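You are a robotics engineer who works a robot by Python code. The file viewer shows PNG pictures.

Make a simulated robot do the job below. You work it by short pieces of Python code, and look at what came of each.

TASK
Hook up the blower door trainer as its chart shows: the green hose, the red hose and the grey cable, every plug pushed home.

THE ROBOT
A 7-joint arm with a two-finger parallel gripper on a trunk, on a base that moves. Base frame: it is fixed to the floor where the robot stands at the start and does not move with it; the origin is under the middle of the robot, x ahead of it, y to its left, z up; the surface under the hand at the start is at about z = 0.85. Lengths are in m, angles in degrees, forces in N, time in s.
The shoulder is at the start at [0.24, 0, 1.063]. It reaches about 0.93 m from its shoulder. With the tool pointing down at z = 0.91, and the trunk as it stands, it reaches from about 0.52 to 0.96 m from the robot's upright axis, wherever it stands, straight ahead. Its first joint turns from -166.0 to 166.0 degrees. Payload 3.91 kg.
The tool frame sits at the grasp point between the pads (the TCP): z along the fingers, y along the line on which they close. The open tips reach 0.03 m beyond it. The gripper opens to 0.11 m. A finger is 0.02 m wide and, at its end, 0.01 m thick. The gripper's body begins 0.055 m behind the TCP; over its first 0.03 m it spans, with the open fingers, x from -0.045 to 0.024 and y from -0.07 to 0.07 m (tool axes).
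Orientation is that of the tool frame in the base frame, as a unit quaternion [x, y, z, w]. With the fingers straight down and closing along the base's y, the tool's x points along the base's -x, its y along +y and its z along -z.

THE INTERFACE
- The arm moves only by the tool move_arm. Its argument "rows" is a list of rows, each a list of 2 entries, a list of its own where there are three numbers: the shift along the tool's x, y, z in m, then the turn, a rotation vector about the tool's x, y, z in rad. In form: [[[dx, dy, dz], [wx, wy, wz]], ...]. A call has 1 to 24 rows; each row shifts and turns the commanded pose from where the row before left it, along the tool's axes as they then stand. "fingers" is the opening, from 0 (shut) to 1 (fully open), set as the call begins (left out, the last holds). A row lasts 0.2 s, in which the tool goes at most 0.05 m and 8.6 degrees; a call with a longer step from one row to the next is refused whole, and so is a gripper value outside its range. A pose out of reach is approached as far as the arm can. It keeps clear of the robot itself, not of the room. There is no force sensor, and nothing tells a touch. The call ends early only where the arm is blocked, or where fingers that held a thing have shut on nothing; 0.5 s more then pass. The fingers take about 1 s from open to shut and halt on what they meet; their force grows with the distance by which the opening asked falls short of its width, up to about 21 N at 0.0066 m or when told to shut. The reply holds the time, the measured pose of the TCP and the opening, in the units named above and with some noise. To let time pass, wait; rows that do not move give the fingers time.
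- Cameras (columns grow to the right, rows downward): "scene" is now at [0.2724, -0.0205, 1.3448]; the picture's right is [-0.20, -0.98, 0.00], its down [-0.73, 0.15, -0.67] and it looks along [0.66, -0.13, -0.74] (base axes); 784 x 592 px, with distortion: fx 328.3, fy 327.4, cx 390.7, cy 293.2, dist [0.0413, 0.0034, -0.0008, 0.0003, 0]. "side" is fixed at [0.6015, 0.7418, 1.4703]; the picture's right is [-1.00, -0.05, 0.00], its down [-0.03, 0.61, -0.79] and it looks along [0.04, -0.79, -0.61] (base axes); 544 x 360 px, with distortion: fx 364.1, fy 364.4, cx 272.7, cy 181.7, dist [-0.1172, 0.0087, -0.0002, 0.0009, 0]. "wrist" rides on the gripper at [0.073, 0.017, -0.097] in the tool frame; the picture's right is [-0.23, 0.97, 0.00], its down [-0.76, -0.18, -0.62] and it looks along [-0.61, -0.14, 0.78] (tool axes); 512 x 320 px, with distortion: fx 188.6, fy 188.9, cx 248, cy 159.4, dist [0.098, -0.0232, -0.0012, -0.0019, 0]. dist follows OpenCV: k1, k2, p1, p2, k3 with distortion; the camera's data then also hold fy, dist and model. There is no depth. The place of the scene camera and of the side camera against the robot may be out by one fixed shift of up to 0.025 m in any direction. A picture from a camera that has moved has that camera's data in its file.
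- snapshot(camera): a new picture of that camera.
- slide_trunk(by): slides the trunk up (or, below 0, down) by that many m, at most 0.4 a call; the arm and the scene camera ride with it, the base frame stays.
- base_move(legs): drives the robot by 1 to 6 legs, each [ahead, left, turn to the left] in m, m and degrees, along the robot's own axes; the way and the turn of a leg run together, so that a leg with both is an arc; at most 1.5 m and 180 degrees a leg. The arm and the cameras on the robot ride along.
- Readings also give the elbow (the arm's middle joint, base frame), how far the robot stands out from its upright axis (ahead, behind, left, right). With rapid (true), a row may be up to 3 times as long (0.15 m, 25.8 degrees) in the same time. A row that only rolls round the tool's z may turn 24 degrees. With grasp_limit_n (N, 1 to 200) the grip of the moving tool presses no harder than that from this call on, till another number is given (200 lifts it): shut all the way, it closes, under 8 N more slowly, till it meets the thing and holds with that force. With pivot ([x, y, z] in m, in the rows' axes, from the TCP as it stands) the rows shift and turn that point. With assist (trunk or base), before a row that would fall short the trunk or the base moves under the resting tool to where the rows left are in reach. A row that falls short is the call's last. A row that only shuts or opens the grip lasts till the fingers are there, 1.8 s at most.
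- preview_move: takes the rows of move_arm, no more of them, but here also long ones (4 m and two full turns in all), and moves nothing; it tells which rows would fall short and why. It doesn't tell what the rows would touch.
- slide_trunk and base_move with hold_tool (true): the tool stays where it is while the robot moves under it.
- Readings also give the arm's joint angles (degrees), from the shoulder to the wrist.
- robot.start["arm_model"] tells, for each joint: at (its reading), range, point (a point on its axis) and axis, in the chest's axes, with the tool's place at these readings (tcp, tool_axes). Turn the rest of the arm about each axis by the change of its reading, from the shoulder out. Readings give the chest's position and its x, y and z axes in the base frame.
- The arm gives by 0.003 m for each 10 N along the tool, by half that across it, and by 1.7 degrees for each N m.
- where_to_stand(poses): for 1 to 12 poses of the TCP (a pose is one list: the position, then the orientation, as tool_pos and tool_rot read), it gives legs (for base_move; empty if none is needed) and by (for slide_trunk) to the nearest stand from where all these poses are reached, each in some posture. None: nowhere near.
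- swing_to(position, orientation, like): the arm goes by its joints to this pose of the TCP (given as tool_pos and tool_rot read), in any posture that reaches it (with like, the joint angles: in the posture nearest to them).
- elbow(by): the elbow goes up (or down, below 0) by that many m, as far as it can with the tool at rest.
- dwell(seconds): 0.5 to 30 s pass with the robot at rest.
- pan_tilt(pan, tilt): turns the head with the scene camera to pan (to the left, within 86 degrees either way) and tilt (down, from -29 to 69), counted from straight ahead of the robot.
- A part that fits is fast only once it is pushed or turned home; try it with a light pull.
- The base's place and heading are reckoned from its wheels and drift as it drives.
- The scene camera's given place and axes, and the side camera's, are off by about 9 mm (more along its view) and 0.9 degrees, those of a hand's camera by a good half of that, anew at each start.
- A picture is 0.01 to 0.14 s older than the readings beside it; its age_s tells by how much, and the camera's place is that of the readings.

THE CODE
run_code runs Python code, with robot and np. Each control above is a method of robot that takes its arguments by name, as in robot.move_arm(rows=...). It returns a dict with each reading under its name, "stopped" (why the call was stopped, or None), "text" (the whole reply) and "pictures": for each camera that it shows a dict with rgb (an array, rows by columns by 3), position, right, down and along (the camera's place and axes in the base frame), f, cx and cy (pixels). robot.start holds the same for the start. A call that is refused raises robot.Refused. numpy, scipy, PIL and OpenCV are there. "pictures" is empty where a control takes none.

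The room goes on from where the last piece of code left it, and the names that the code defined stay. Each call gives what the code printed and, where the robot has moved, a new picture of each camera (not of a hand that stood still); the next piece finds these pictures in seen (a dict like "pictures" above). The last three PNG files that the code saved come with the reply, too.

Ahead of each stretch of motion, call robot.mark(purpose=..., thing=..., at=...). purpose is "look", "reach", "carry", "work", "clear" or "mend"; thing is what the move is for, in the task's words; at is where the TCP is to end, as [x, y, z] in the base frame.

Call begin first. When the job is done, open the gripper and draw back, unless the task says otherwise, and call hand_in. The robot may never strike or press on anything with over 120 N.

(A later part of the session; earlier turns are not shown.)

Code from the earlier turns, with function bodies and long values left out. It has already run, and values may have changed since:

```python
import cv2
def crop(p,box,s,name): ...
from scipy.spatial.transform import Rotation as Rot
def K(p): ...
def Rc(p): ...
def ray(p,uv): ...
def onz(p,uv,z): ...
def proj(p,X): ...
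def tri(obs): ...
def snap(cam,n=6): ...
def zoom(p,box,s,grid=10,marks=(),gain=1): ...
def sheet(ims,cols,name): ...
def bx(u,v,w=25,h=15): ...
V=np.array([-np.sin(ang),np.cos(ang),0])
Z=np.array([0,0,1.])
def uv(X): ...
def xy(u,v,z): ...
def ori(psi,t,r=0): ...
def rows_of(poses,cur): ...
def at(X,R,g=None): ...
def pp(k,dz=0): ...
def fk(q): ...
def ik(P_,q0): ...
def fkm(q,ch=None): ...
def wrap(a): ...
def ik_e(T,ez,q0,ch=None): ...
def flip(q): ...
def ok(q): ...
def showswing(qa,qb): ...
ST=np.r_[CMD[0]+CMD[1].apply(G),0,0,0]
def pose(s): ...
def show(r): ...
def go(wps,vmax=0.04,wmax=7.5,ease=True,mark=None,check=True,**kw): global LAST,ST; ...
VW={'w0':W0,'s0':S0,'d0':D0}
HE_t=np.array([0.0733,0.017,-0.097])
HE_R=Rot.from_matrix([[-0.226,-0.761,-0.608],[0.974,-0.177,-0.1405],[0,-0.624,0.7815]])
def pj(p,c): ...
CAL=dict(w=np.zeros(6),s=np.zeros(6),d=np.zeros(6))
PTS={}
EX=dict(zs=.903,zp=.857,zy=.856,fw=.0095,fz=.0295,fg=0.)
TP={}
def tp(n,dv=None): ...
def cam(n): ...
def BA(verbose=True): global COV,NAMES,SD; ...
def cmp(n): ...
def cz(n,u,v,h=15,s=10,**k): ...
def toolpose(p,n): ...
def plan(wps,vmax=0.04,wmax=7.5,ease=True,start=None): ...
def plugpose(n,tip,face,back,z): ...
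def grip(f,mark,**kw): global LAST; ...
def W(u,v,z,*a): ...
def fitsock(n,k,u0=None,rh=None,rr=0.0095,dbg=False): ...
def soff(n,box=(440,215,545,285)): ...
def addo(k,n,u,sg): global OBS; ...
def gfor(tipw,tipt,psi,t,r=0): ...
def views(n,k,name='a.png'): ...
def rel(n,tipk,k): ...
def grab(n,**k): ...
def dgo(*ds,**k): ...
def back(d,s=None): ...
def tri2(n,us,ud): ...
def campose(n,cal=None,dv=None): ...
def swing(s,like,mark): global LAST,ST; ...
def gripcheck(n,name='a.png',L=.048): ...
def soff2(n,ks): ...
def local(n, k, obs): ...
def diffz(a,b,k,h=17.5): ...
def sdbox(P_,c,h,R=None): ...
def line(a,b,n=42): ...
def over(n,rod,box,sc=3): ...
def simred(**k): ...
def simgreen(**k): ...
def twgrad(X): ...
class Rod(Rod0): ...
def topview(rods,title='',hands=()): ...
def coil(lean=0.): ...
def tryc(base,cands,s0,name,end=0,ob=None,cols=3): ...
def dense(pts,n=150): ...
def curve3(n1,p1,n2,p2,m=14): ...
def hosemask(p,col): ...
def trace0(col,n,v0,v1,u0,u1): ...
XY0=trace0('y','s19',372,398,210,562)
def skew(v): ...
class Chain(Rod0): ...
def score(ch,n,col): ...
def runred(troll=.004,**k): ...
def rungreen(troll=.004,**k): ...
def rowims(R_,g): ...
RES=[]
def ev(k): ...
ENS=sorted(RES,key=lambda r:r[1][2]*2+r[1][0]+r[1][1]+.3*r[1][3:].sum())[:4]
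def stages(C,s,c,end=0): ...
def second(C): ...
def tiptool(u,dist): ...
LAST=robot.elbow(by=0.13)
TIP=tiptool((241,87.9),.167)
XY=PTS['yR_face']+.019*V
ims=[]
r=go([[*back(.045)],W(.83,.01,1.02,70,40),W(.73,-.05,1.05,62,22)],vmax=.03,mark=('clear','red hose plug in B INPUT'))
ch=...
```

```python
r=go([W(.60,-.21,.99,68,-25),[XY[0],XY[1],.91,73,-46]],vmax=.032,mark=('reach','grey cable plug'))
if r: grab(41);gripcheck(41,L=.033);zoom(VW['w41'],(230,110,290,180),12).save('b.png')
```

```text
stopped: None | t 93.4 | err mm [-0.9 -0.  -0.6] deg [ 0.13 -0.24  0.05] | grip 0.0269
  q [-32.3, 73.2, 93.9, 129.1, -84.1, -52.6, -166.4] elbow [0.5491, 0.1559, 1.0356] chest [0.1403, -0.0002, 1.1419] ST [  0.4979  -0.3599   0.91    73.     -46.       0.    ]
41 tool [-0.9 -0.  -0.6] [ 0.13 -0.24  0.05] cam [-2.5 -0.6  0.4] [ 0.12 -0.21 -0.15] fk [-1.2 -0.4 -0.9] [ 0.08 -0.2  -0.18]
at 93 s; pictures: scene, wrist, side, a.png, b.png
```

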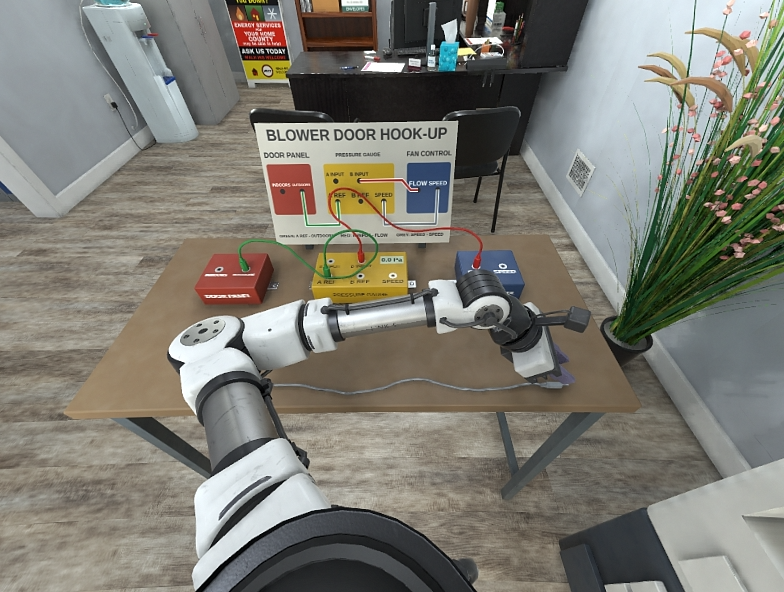

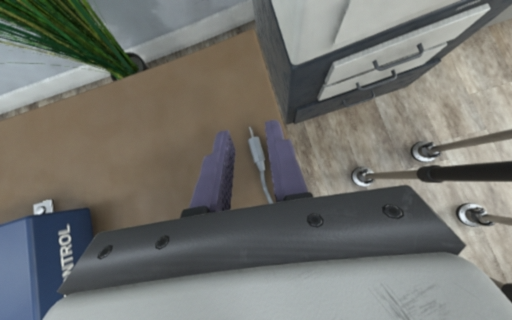

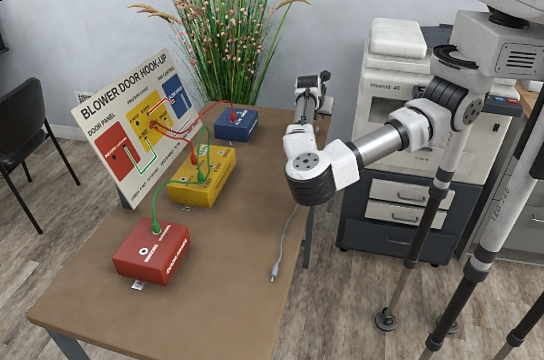

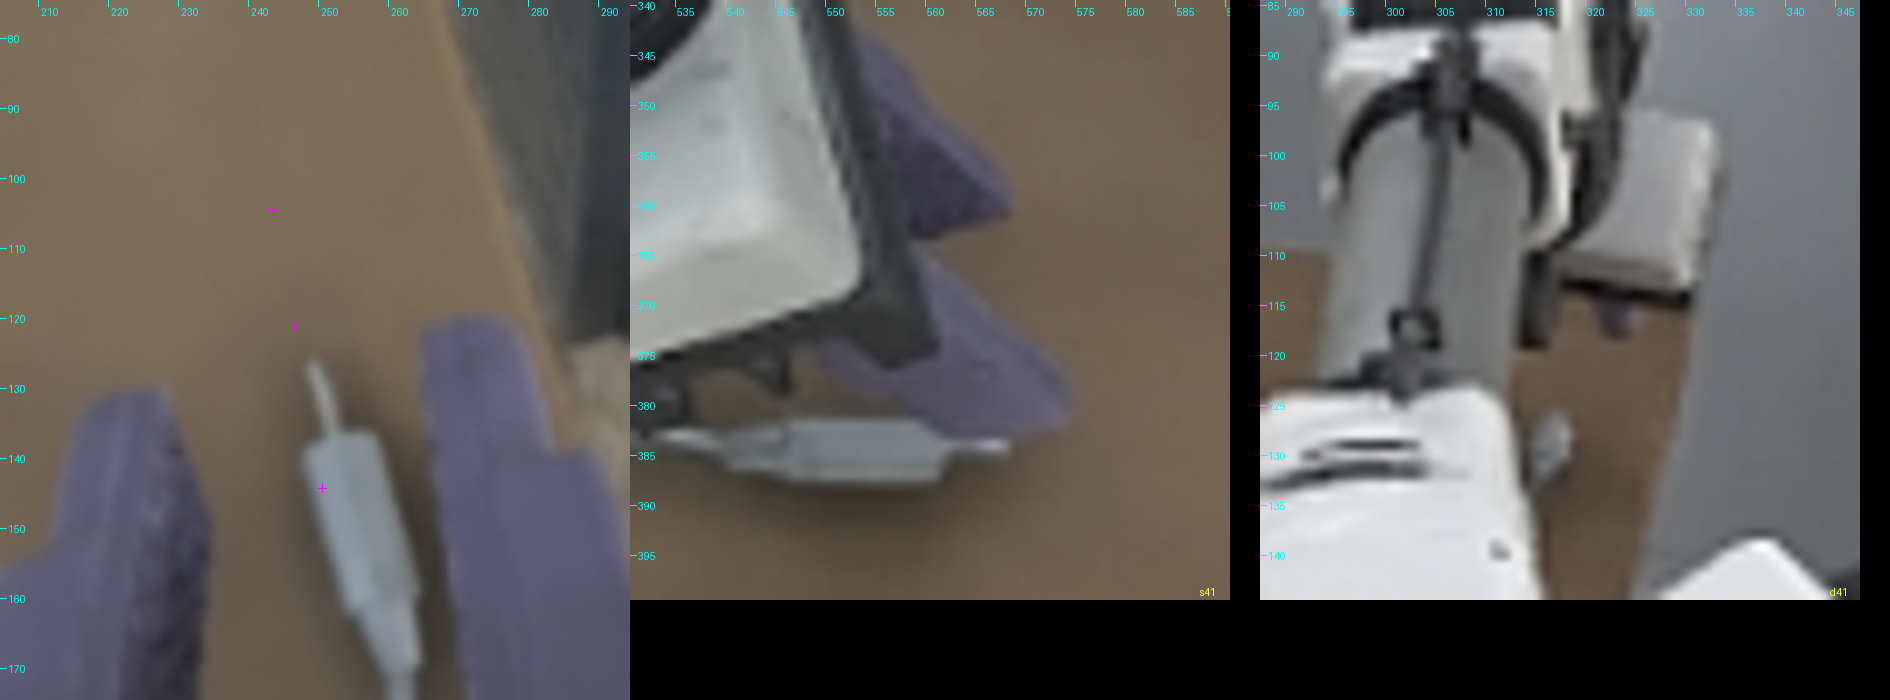

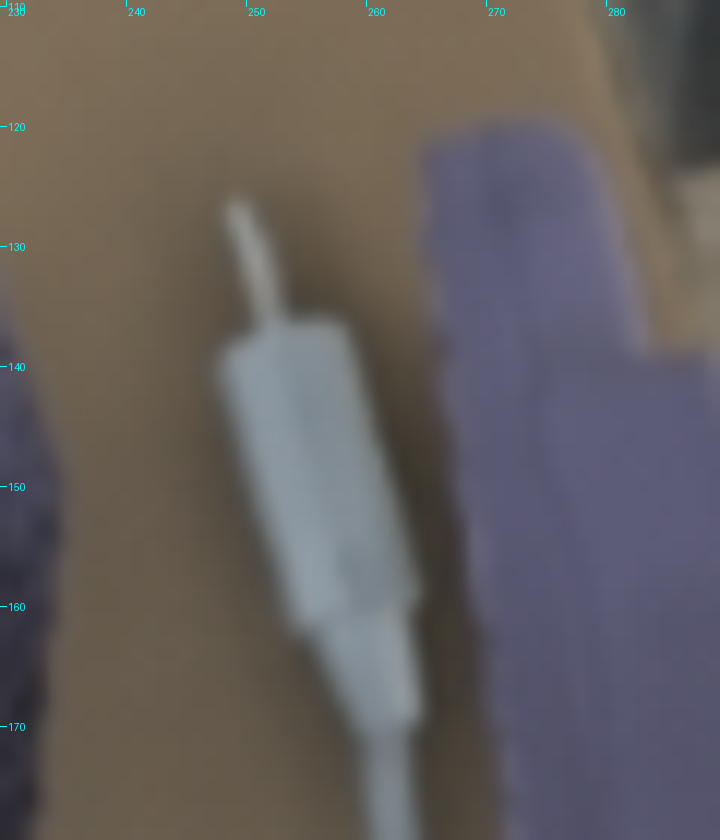

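```python
a,d,psi=plugpose('w41',(249,125.9),(252.6,137.2),(259.1,161.2),.8568);X=a+.019*d
for p_ in (79,78,77,76,75):
    Sx=plan([[X[0],X[1],.875,p_-1.5,-47],[X[0],X[1],.8567,p_,-47]],.014)
    print(p_,robot.preview_move(rows=rows_of([pose(s) for s in Sx],pose(ST)))['text'],ik_e(pose(Sx[-1]),1.01,LAST['joint angles'],np.array(LAST['chest position']))[0][6].round(1))
```

```text
tip [ 0.4917 -0.3919  0.8568] face [ 0.4938 -0.3789  0.8568] back [ 0.4995 -0.3524  0.8568] psi 78.81267713105693 pin 0.0132 body 0.0271
79 every row is in reach -173.2
78 every row is in reach -171.3
77 every row is in reach -169.4
76 every row is in reach -167.6
75 every row is in reach -165.7
at 93 s; pictures: scene, wrist, side
```

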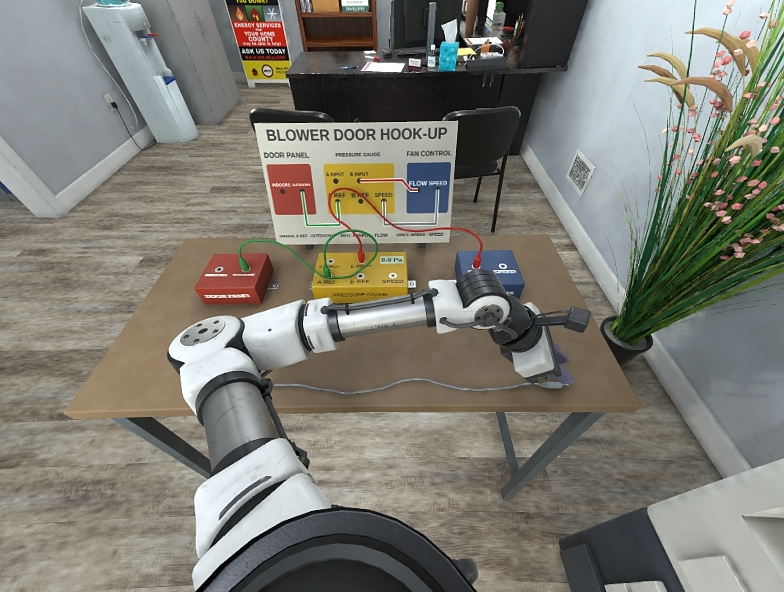

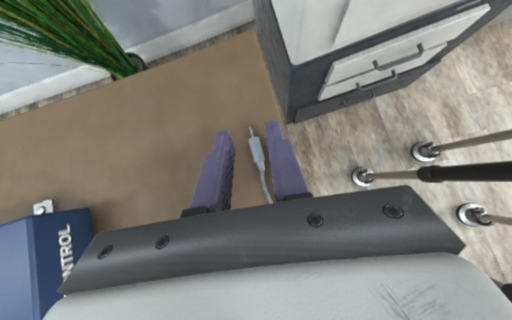

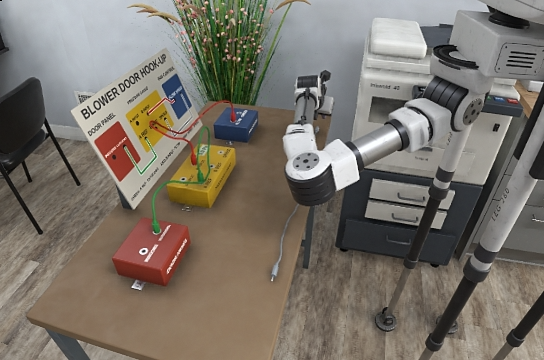

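```python
Xc=X+[.0008,0,0]
r=go([[Xc[0],Xc[1],.875,75,-47],[Xc[0],Xc[1],.8568,76.5,-47]],vmax=.014,mark=('reach','grey cable plug'))
grab(42,cams=('wrist',))
assert abs(LAST['tool_pos'][2]-pose(ST)[0][2])<.0025
grip(0,('reach','grey cable plug'));grab(43);gripcheck(43,L=.033);sheet([zoom(VW['w%d'%i],(220,90,275,175),12) for i in (42,43)],2,'b.png')
```

```text
stopped: None | t 94.7 | err mm [-0.7  0.6  0.9] deg [-0.02 -0.15  0.11] | grip 0.0269
  q [-34.8, 68.8, 101.8, 128.2, -74.7, -47.8, -168.3] elbow [0.5347, 0.1608, 1.0065] chest [0.1403, 0.0006, 1.1424] ST [  0.4983  -0.3602   0.8568  76.5    -47.       0.    ]
42 tool [-0.7  0.6  0.9] [-0.02 -0.15  0.11] cam [-0.8 -0.7  1.4] [-0.18 -0.11  0.09] fk [-0.5  0.6 -0. ] [-0.08 -0.06  0.12]
stopped: None | t 95.5 | err mm [-0.7  0.6  1. ] deg [-0.02 -0.15  0.11] | grip 0.01
  q [-34.8, 68.8, 101.8, 128.2, -74.6, -47.8, -168.3] elbow [0.5347, 0.1608, 1.0065] chest [0.1402, 0.0006, 1.1424] ST [  0.4983  -0.3602   0.8568  76.5    -47.       0.    ]
43 tool [-0.7  0.6  1. ] [-0.02 -0.15  0.11] cam [-0.9 -0.7  1.4] [-0.17 -0.12  0.1 ] fk [-0.3  0.6 -0.1] [-0.09 -0.16  0.12]
at 96 s; pictures: scene, wrist, side, a.png, b.png
```

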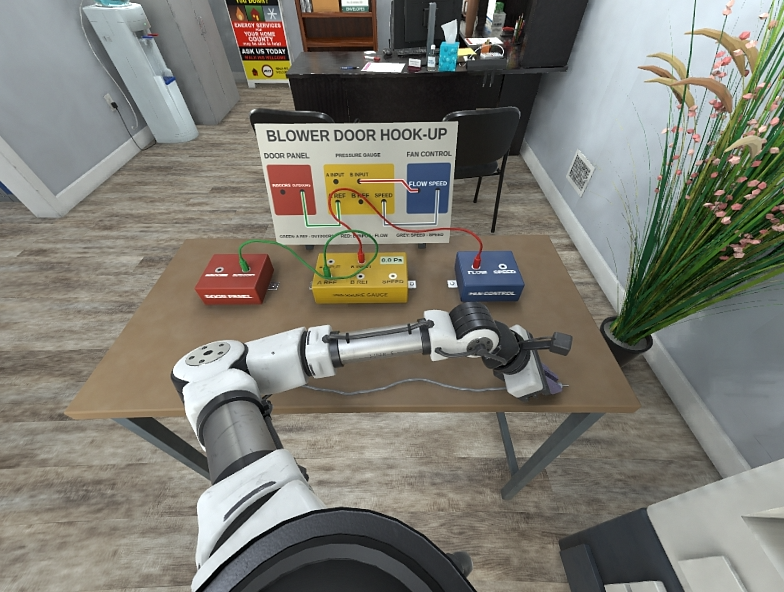

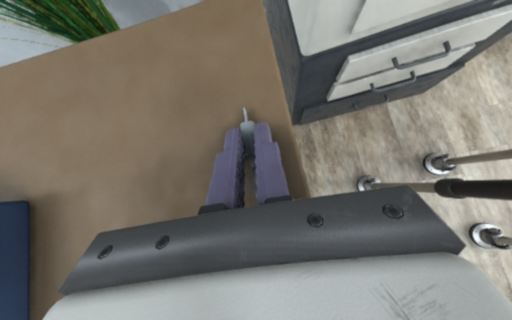

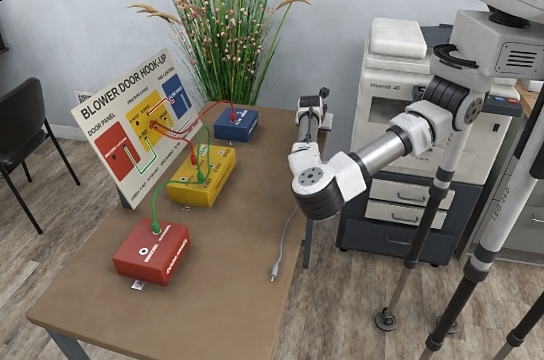

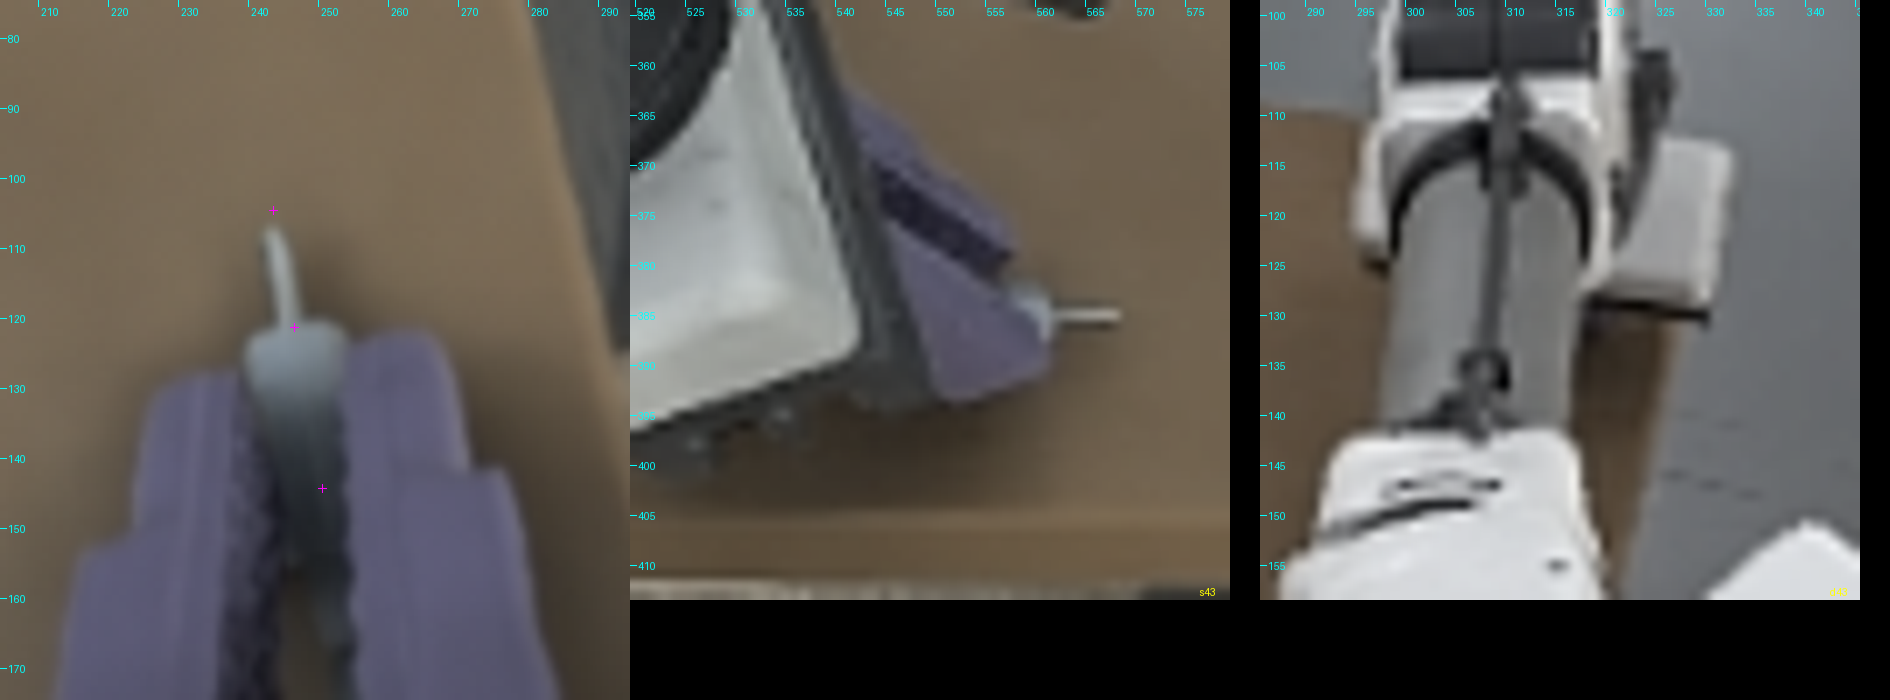

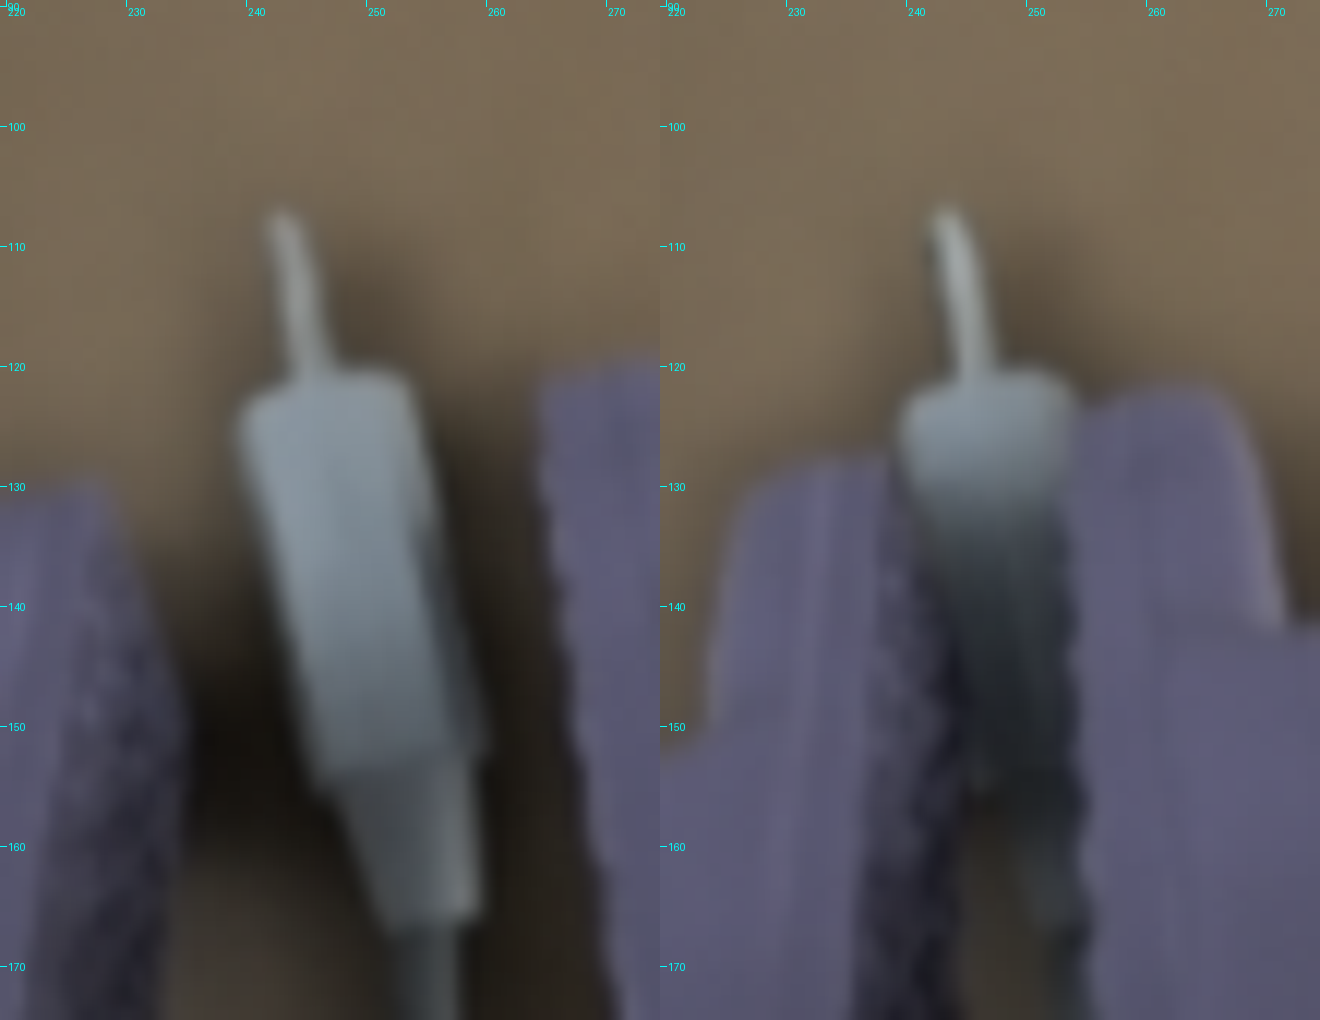

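```python
t,R=tp('w43');TIP5=R.T@(onz(cam('w43'),(243.3,106.6),.8566)-t);print(TIP5,np.linalg.norm(TIP5-HE_t-CAL['w'][:3]))
X=gfor(PTS['FSP']+0.009*Z,TIP5,35,43)
r=go([W(.562,-.262,.90,71,-43),W(.68,-.245,.97,52,5),[X[0]-.012,X[1],X[2]+.022,36,41],[*X,35,43]],vmax=.032,mark=('carry','grey cable plug to fan control SPEED'))
def views(n,k,name='a.png',wb=(218,80,268,130)):
    X=PTS[k];ims=[zoom(VW['w%d'%n],wb,14)]
    for c in 'sd':
        u=proj(cam(c+str(n)),X+.015*Z);ims.append(cz(c+str(n),u[0],u[1],14,25))
    ims.append(zoom(VW['w%d'%n],(210,95,290,175),8))
    sheet(ims,2,name)
if r: grab(44,k=10);views(44,'FSP');rel(44,TIP5,'FSP')
```

```text
[ 0.0158 -0.0008  0.0499] 0.1618192582174593
stopped: None | t 99.2 | err mm [-0.6  0.7 -0.3] deg [-0.04 -0.19 -0.14] | grip 0.01
  q [15.9, 104.6, 114.5, 76.4, -74.7, -94.7, -125.3] elbow [0.5713, -0.1282, 1.2214] chest [0.1402, 0.0006, 1.1422] ST [ 0.7627 -0.3765  0.948  35.     43.      0.    ]
44 tool [-0.6  0.7 -0.3] [-0.04 -0.19 -0.14] cam [-0.6  0.6  0.5] [-0.1  -0.13 -0.25] fk [-0.1  1.5 -0.8] [-0.11 -0.19 -0.16]
tip-socket mm [-0.16  0.67  8.91] tip [ 0.0158 -0.0008  0.0499]
at 99 s; pictures: scene, wrist, side, a.png
```

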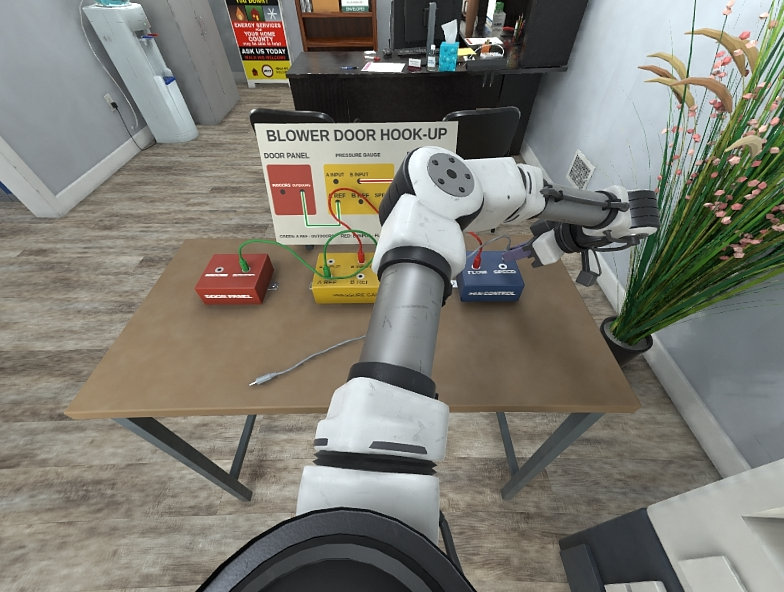

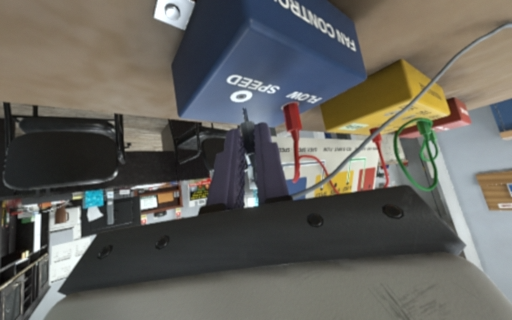

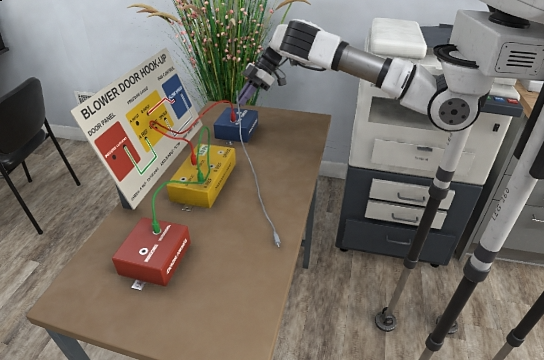

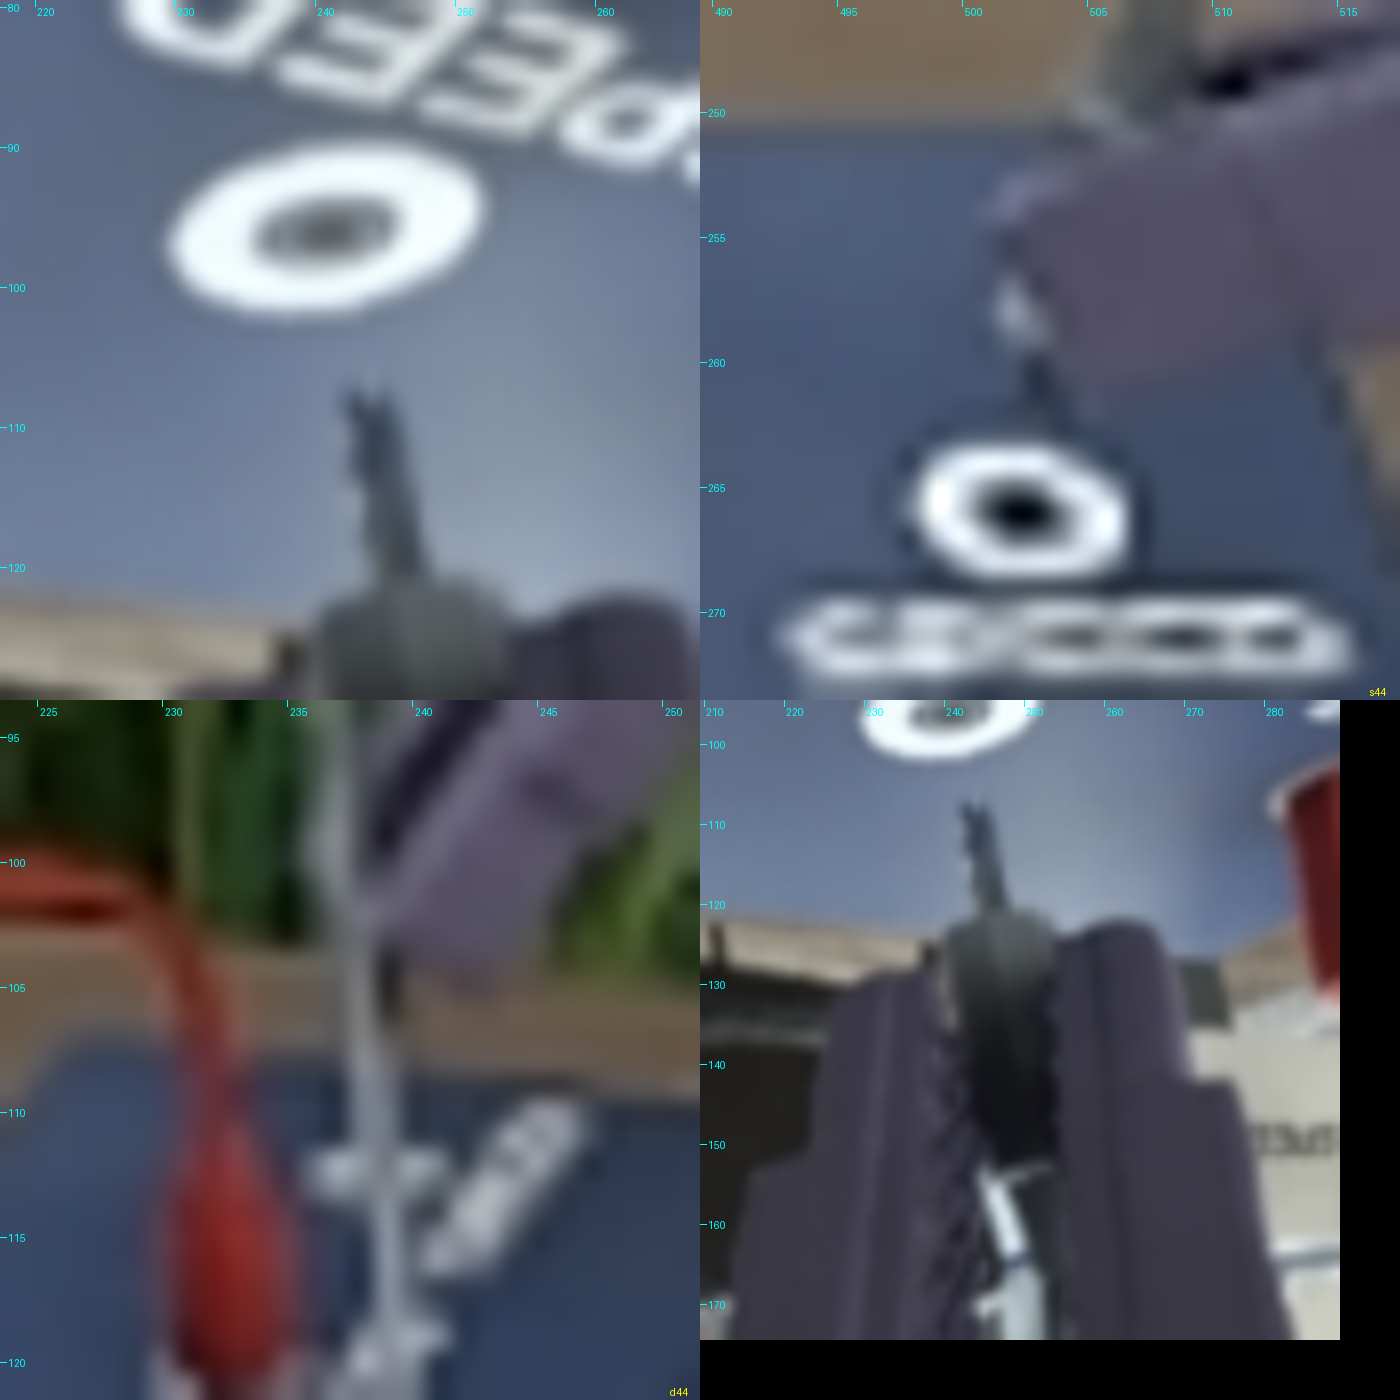

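```python
D3=[]
for n in range(1,45):
    if n in (6,18,35,43): continue
    w=VW['w%d'%n];a_,R,_,_=fkm(np.array(w['q']),w['chest']);D3.append([w['tool'][0],w['position']-R@HE_t,a_])
D3=np.array(D3)*1000
for i,j in((0,1),(0,2),(1,2)): print(i,j,(D3[:,i]-D3[:,j]).mean(0).round(2),(D3[:,i]-D3[:,j]).std(0).round(2))
FKB=(D3[:,2]-D3[:,:2].mean(1)).mean(0)/1000
def toolpose(p,n):
    w=VW['w'+n[1:]];Rs=[w['tool'][1],Rot.from_matrix(Rc(w))*HE_R.inv()]
    if 'q' in w: a,R,_,_=fkm(np.array(w['q']),w['chest']);Rs.append(Rot.from_matrix(R));a=a-FKB
    else: Rs.append(w['cmd'][1]);a=w['cmd'][0]
    R=Rot.concatenate(Rs).mean();return np.average([w['tool'][0],w['position']-R.apply(HE_t),a],0,[1,1,1.5]),R
TP.clear()
for k,n in [('FSP','w44'),('FSP','w33'),('FSP','w35'),('BIN','w37'),('BREF','w37'),('GSP','w38'),('GSP','w39'),('GSP','w40'),('GSP','w26'),('FSP','w32'),('IND','w22'),('BIN','w14'),('IND','w23')]: addo(k,n,fitsock(n,k,dbg=True),.25)
addo('yR_tip','w41',(249,125.9),.5);addo('yR_face','w41',(252.6,137.2),.5);addo('yR_tip','w42',(243,106.8),.5);addo('yR_face','w42',(246.2,122),.6)
addo('rR_tip2','w33',(252.5,110),.5)
BA(False)
for g_,u,n,k,ps in [(6,(240,86.2),14,'AREF',60),(18,(240.7,85.9),22,'OUT',-45),(25,(240,87),32,'FLOW',5),(35,(241,87.8),39,'BIN',76)]:
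    t,R=tp('w%d'%g_);tip=R.T@(onz(cam('w%d'%g_),u,EX['zp'])-t);face=tip-.029*np.array([.7071,0,.7071]);t,R=tp('w%d'%n);e=(t+R@face-PTS[k])*1000
    print(k,'along, lateral, z',(Rot.from_euler('z',-ps,degrees=True).apply(e)).round(2))
t,R=tp('w43');TIP5=R.T@(onz(cam('w43'),(243.3,106.6),EX['zy'])-t);dist=np.linalg.norm(TIP5-HE_t-CAL['w'][:3]);TIP5=tiptool((243.6,106.9),dist)
d=rel(44,TIP5,'FSP');print(Rot.from_euler('z',-35,degrees=True).apply(d*1000))
```

```text
0 1 [ 0.    0.47 -0.8 ] [0.87 0.97 0.8 ]
0 2 [-0.07 -0.18  0.13] [0.96 0.87 0.78]
1 2 [-0.07 -0.66  0.93] [0.89 0.9  0.9 ]
w44 FSP [240.93  96.19] d mm [-0.07  0.06  4.24  9.3   0.66] rms 7.2
w33 FSP [151.32  69.04] d mm [-0.67  0.58  4.35  9.24  0.62] rms 7.5
w35 FSP [82.77 19.35] d mm [-0.27  0.01  4.47  9.15  0.52] rms 9.8
w37 BIN [239.19  77.02] d mm [-0.16  0.3   3.45  9.19  0.9 ] rms 4.7
w37 BREF [302.13  57.37] d mm [-0.39 -0.01  3.44  9.2   1.06] rms 12.3
w38 GSP [336.65  42.51] d mm [-0.25  0.41  4.44  9.13  0.99] rms 8.3
w39 GSP [336.17  40.52] d mm [-0.28  0.58  4.43  9.18  0.98] rms 8.1
w40 GSP [226.73 103.07] d mm [0.05 0.24 2.63 9.41 0.83] rms 2.6
w26 GSP [176.76  61.54] d mm [ 1.69 -0.99  3.56  9.43  0.75] rms 4.1
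w32 FSP [169.16 133.07] d mm [ 2.21 -1.94  4.17  9.2   0.53] rms 16.5
w22 IND [320.44  87.77] d mm [ 0.2  -0.21  4.02  9.33  0.59] rms 9.6
w14 BIN [108.4  122.72] d mm [3.32 1.71 4.06 9.48 0.9 ] rms 6.0
w23 IND [487.97 192.18] d mm [ 0.23 -0.53  4.09  9.19  0.61] rms 6.9
rms 0.46 big []
{'zs': (np.float64(0.9067), np.float64(0.2)), 'zp': (np.float64(0.8586), np.float64(0.5)), 'zy': (np.float64(0.8569), np.float64(0.5)), 'fw': (np.float64(0.0096), np.float64(0.2)), 'fz': (np.float64(0.0292), np.float64(0.3)), 'fg': (np.float64(0.0007), np.float64(0.2))}
AREF along, lateral, z [-0.96 -0.43 -1.53]
OUT along, lateral, z [-2.31  0.2  -0.87]
FLOW along, lateral, z [-1.69 -0.63 -0.74]
BIN along, lateral, z [-0.62 -0.11 -1.68]
tip-socket mm [0.16 0.91 9.09] tip [ 0.0158 -0.0006  0.0498]
[0.6499 0.6532 9.0901]
at 99 s; pictures: none, as the robot has not moved
```

```python
def hd(al,la,ps): return Rot.from_euler('z',ps,degrees=True).apply([al,la,0])[:2]
c_=hd(-1.7,-.65,35)
r=dgo([*c_,-6.5],vmax=.003,mark=('work','grey cable plug into fan control SPEED'))
grab(45,k=12);views(45,'FSP');rel(45,TIP5,'FSP')
def diffs(a,b,k,box,h=11,hs=(0,.005,.01,.015,.04,.05)):
    g=lambda v:cv2.GaussianBlur(VW[v]['rgb'][box[1]:box[3],box[0]:box[2]].mean(2).astype(np.float32),(0,0),.8)
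    M=np.eye(2,3,dtype=np.float32);cc,M=cv2.findTransformECC(g(b),g(a),M,cv2.MOTION_TRANSLATION,(3,50,1e-6));us=fitsock(b,k)+M[:,2];print('socket px',us,cc)
    mk=proj(cam(a),PTS[k]+np.outer(hs,Z));mk+=us-mk[0];return cz(a,us[0],us[1]-7,h+3,25,marks=mk)
sheet([diffs(n,'s43','FSP',(466,270,520,300)) for n in ('s43','s44','s45')],3,'b.png')
```

```text
stopped: None | t 100.2 | err mm [-0.7  0.2 -0.2] deg [-0.11 -0.1  -0.02] | grip 0.01
  q [16.4, 103.9, 114.6, 76.0, -74.4, -94.7, -125.6] elbow [0.568, -0.1297, 1.2157] chest [0.1402, 0.0006, 1.1422] ST [ 0.7617 -0.378   0.9415 35.     43.      0.    ]
45 tool [-0.7  0.2 -0.2] [-0.11 -0.1  -0.02] cam [-1.8 -0.   1.4] [-0.14 -0.02 -0.12] fk [-1.3  0.1 -0.4] [-0.11 -0.08 -0.16]
tip-socket mm [-1.96 -1.46  2.9 ] tip [ 0.0158 -0.0006  0.0498]
socket px [502.2939 266.0558] 0.9999999916903852
socket px [502.1105 265.8711] 0.9376724775545557
socket px [501.9462 265.868 ] 0.9115063403530823
at 100 s; pictures: scene, wrist, side, a.png
```

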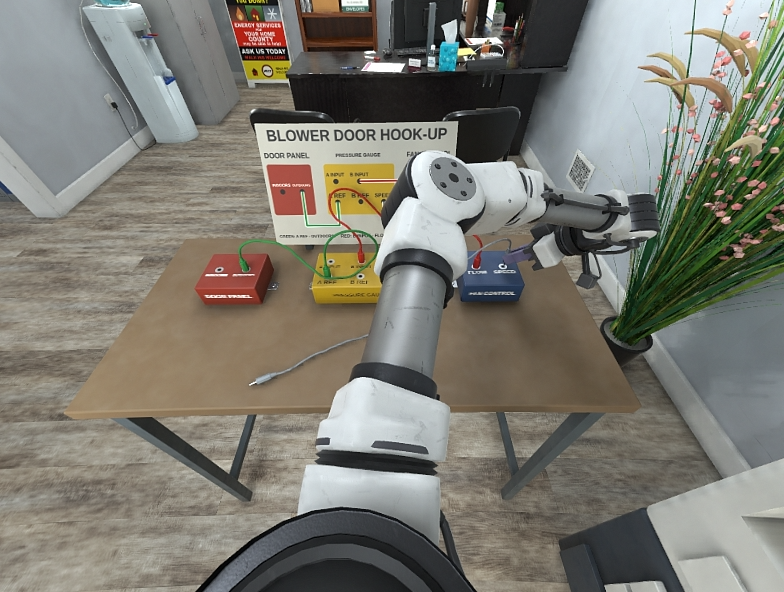

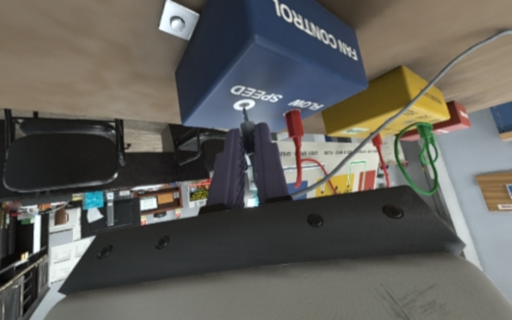

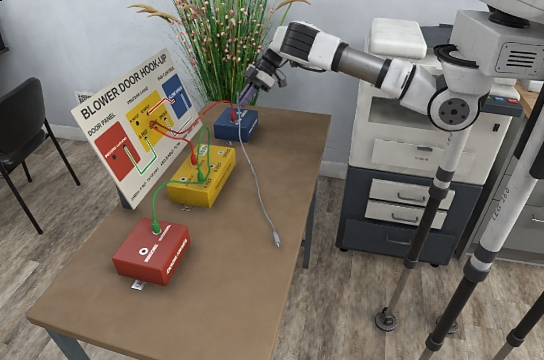

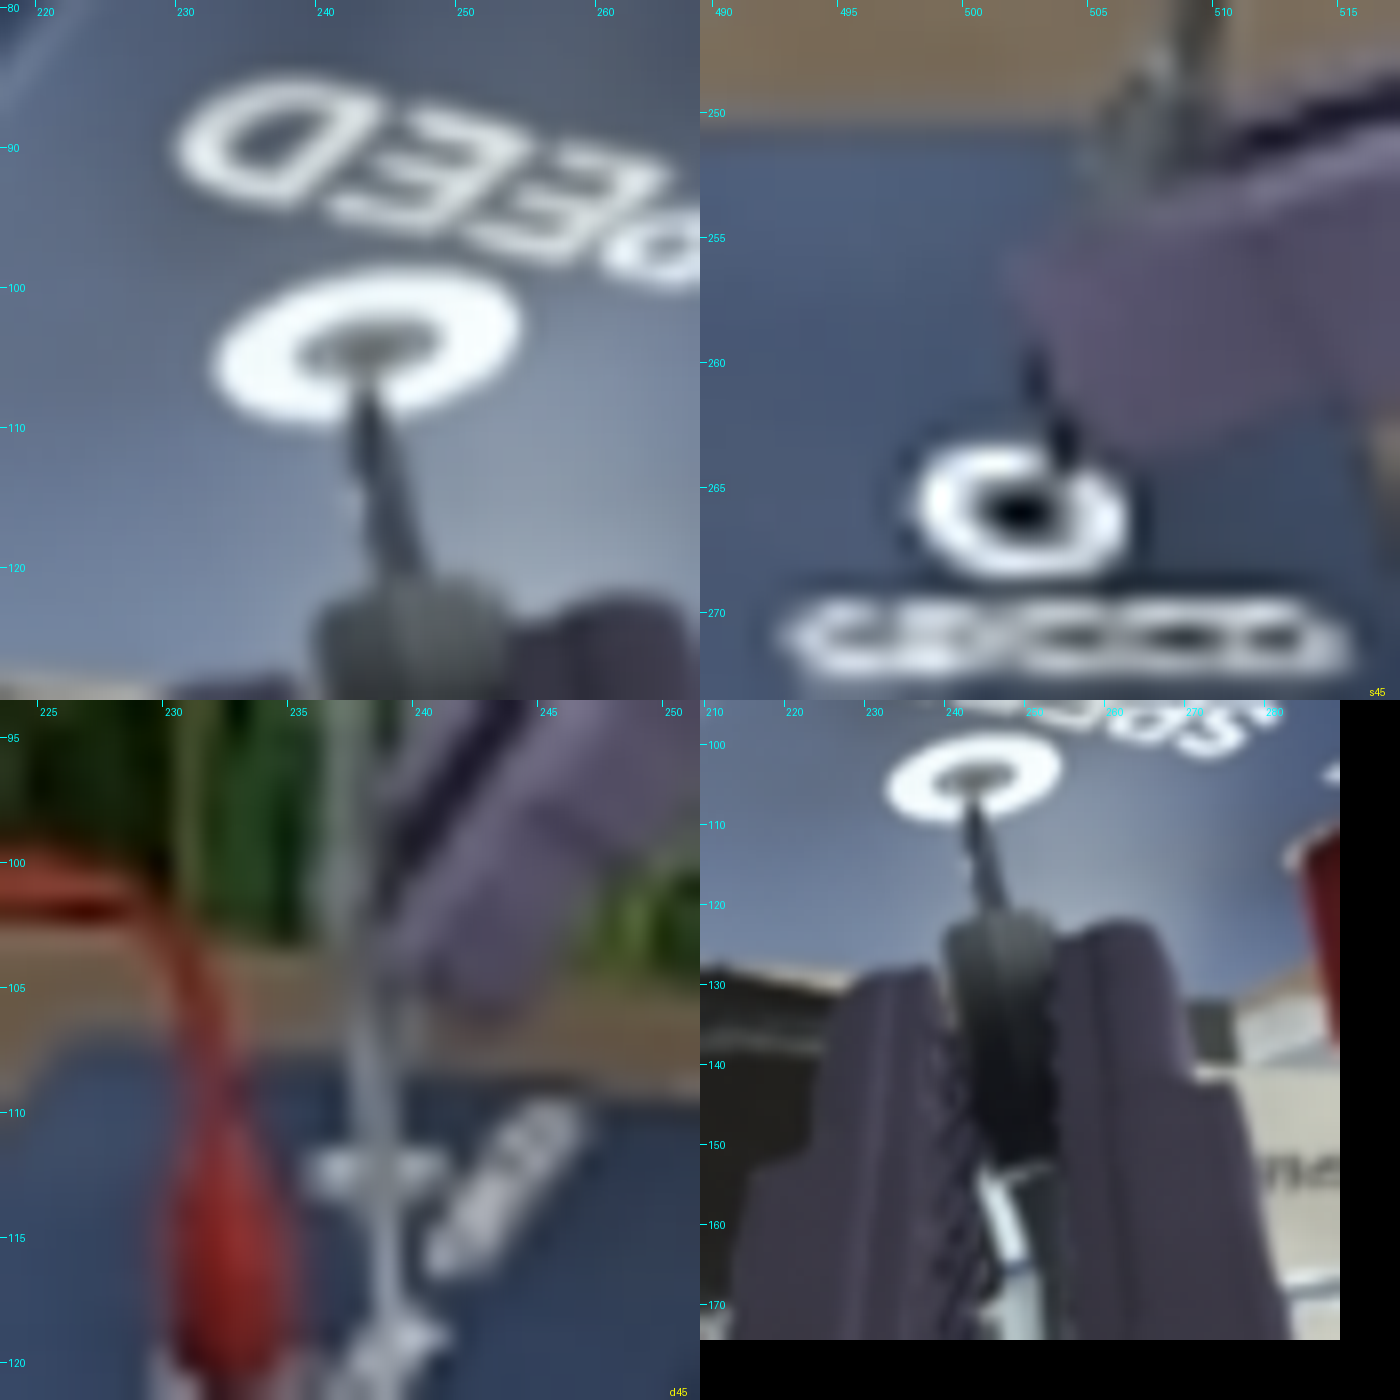

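```python
np.set_printoptions(linewidth=200)
for n in ('s43','s44','s45'): print(n);print(VW[n]['rgb'][259:270,498:509].mean(2).round().astype(int))
us=fitsock('s44','FSP',dbg=True);uw=fitsock('w45','FSP',dbg=True)
d=local(45,'FSP',dict(w=((243.6,106.9),uw,.3,.5),s=((503.75,264.6),us+[-.08,0],.25,.8)));print(Rot.from_euler('z',-35,degrees=True).apply(d))
sheet([diffs(n,'s43','FSP',(490,274,520,300)) for n in ('s44','s45')],2,'b45.png')
```

```text
s43
[[100 100 100 100  99  99  98  98  97  97  96]
 [ 99  99  99  99  99  98  98  96  97  96  96]
 [ 99  98  98  97  97  98  98  97  97  96  96]
 [ 99  96  93  92  91  92  95  97  97  97  96]
 [ 94  90 107 113 115 115  90  88  94  97  96]
 [ 84 164 231 247 252 245 183 127  88  92  96]
 [127 251 240 164 137 160 244 241 137  87  96]
 [147 254 215 100  13  26 144 242 219  81  96]
 [ 86 211 250 189 118 124 165 247 250  84  96]
 [ 93 104 186 243 249 252 252 230 154  86  95]
 [ 88  79  81 106 111 109 106  96  72  78  81]]
s44
[[ 93  92  89  86 115 114  85  88  89  89  88]
 [ 92  91  90  87  87  64  86  88  89  89  88]
 [ 90  90  90  90  84  55  73  87  85  83  82]
 [ 91  87  83  82  74  71  67  89  84  82  83]
 [ 86  81 102 107 106 101  76  75  77  82  82]
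 [ 74 168 233 248 241 240 179 118  71  77  82]
 [119 252 224 147 106 131 221 231 152  69  81]
 [137 253 206  89  11  22 124 220 243  66  79]
 [ 77 195 248 182 102 106 147 226 231  65  78]
 [ 82  90 166 222 222 229 227 202 132  65  74]
 [ 78  67  67  87  89  88  84  73  52  57  61]]
s45
[[ 91  91  91  91  90  87  98  96  95  92  91]
 [ 91  89  90  91  84  63  96  95  94  92  91]
 [ 90  90  89  89  83  51  93  93  93  91  91]
 [ 90  87  83  82  84  73  66  86  93  90  90]
 [ 85  81 100 110 110  96  32  74  87  89  87]
 [ 75 167 229 252 245 172  53  96  72  75  76]
 [118 251 219 143 110  98 130 212 140  59  70]
 [138 252 206  87  10  25 117 210 236  56  69]
 [ 77 195 248 181 108  98 137 215 215  57  70]
 [ 81  89 165 222 236 223 213 192 109  57  67]
 [ 77  68  68  86  89  85  77  70  45  52  54]]
s44 FSP [502.3  266.01] d mm [-1.39  1.15  4.15  9.23 -0.28] rms 13.0
w45 FSP [243.95 104.59] d mm [-0.33  0.09  4.29  9.35  0.72] rms 20.0
local [-1.62 -1.56  2.98] sd [0.57 0.32 0.5 ] res [-0.1  0.2 -0.  -1.1]
[-2.2192 -0.35    2.9828]
socket px [502.3818 266.1189] 0.8256954790063321
socket px [502.145  266.1187] 0.8010279866125141
at 100 s; pictures: b45.png
```

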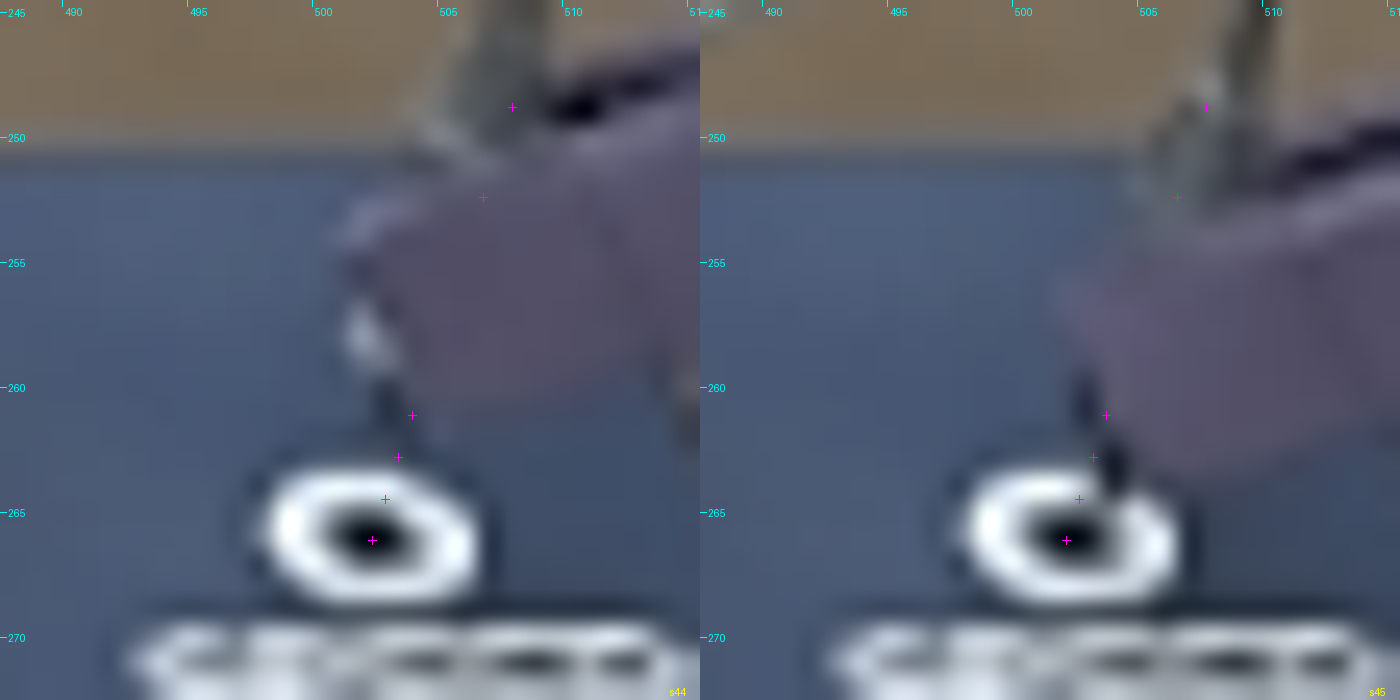

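```python
c_=hd(1.7,.4,35)
r=dgo([*c_,-.8],[*c_,-7],vmax=.002,mark=('work','grey cable plug into fan control SPEED'))
grab(46,k=12);views(46,'FSP');rel(46,TIP5,'FSP')
```

```text
stopped: None | t 101.7 | err mm [-1.6 -1.3  0.8] deg [-0.24 -0.26 -0.22] | grip 0.01
  q [16.1, 103.3, 114.8, 76.2, -73.7, -94.3, -126.0] elbow [0.5698, -0.1277, 1.2121] chest [0.14, 0.0005, 1.1423] ST [ 0.7628 -0.3767  0.9345 35.     43.      0.    ]
46 tool [-1.6 -1.3  0.8] [-0.24 -0.26 -0.22] cam [-1.2 -0.3  1.5] [-0.23 -0.18 -0.23] fk [-0.9  1.   0.1] [-0.19 -0.25 -0.16]
tip-socket mm [-0.53 -0.45 -3.52] tip [ 0.0158 -0.0006  0.0498]
at 102 s; pictures: scene, wrist, side, a.png
```

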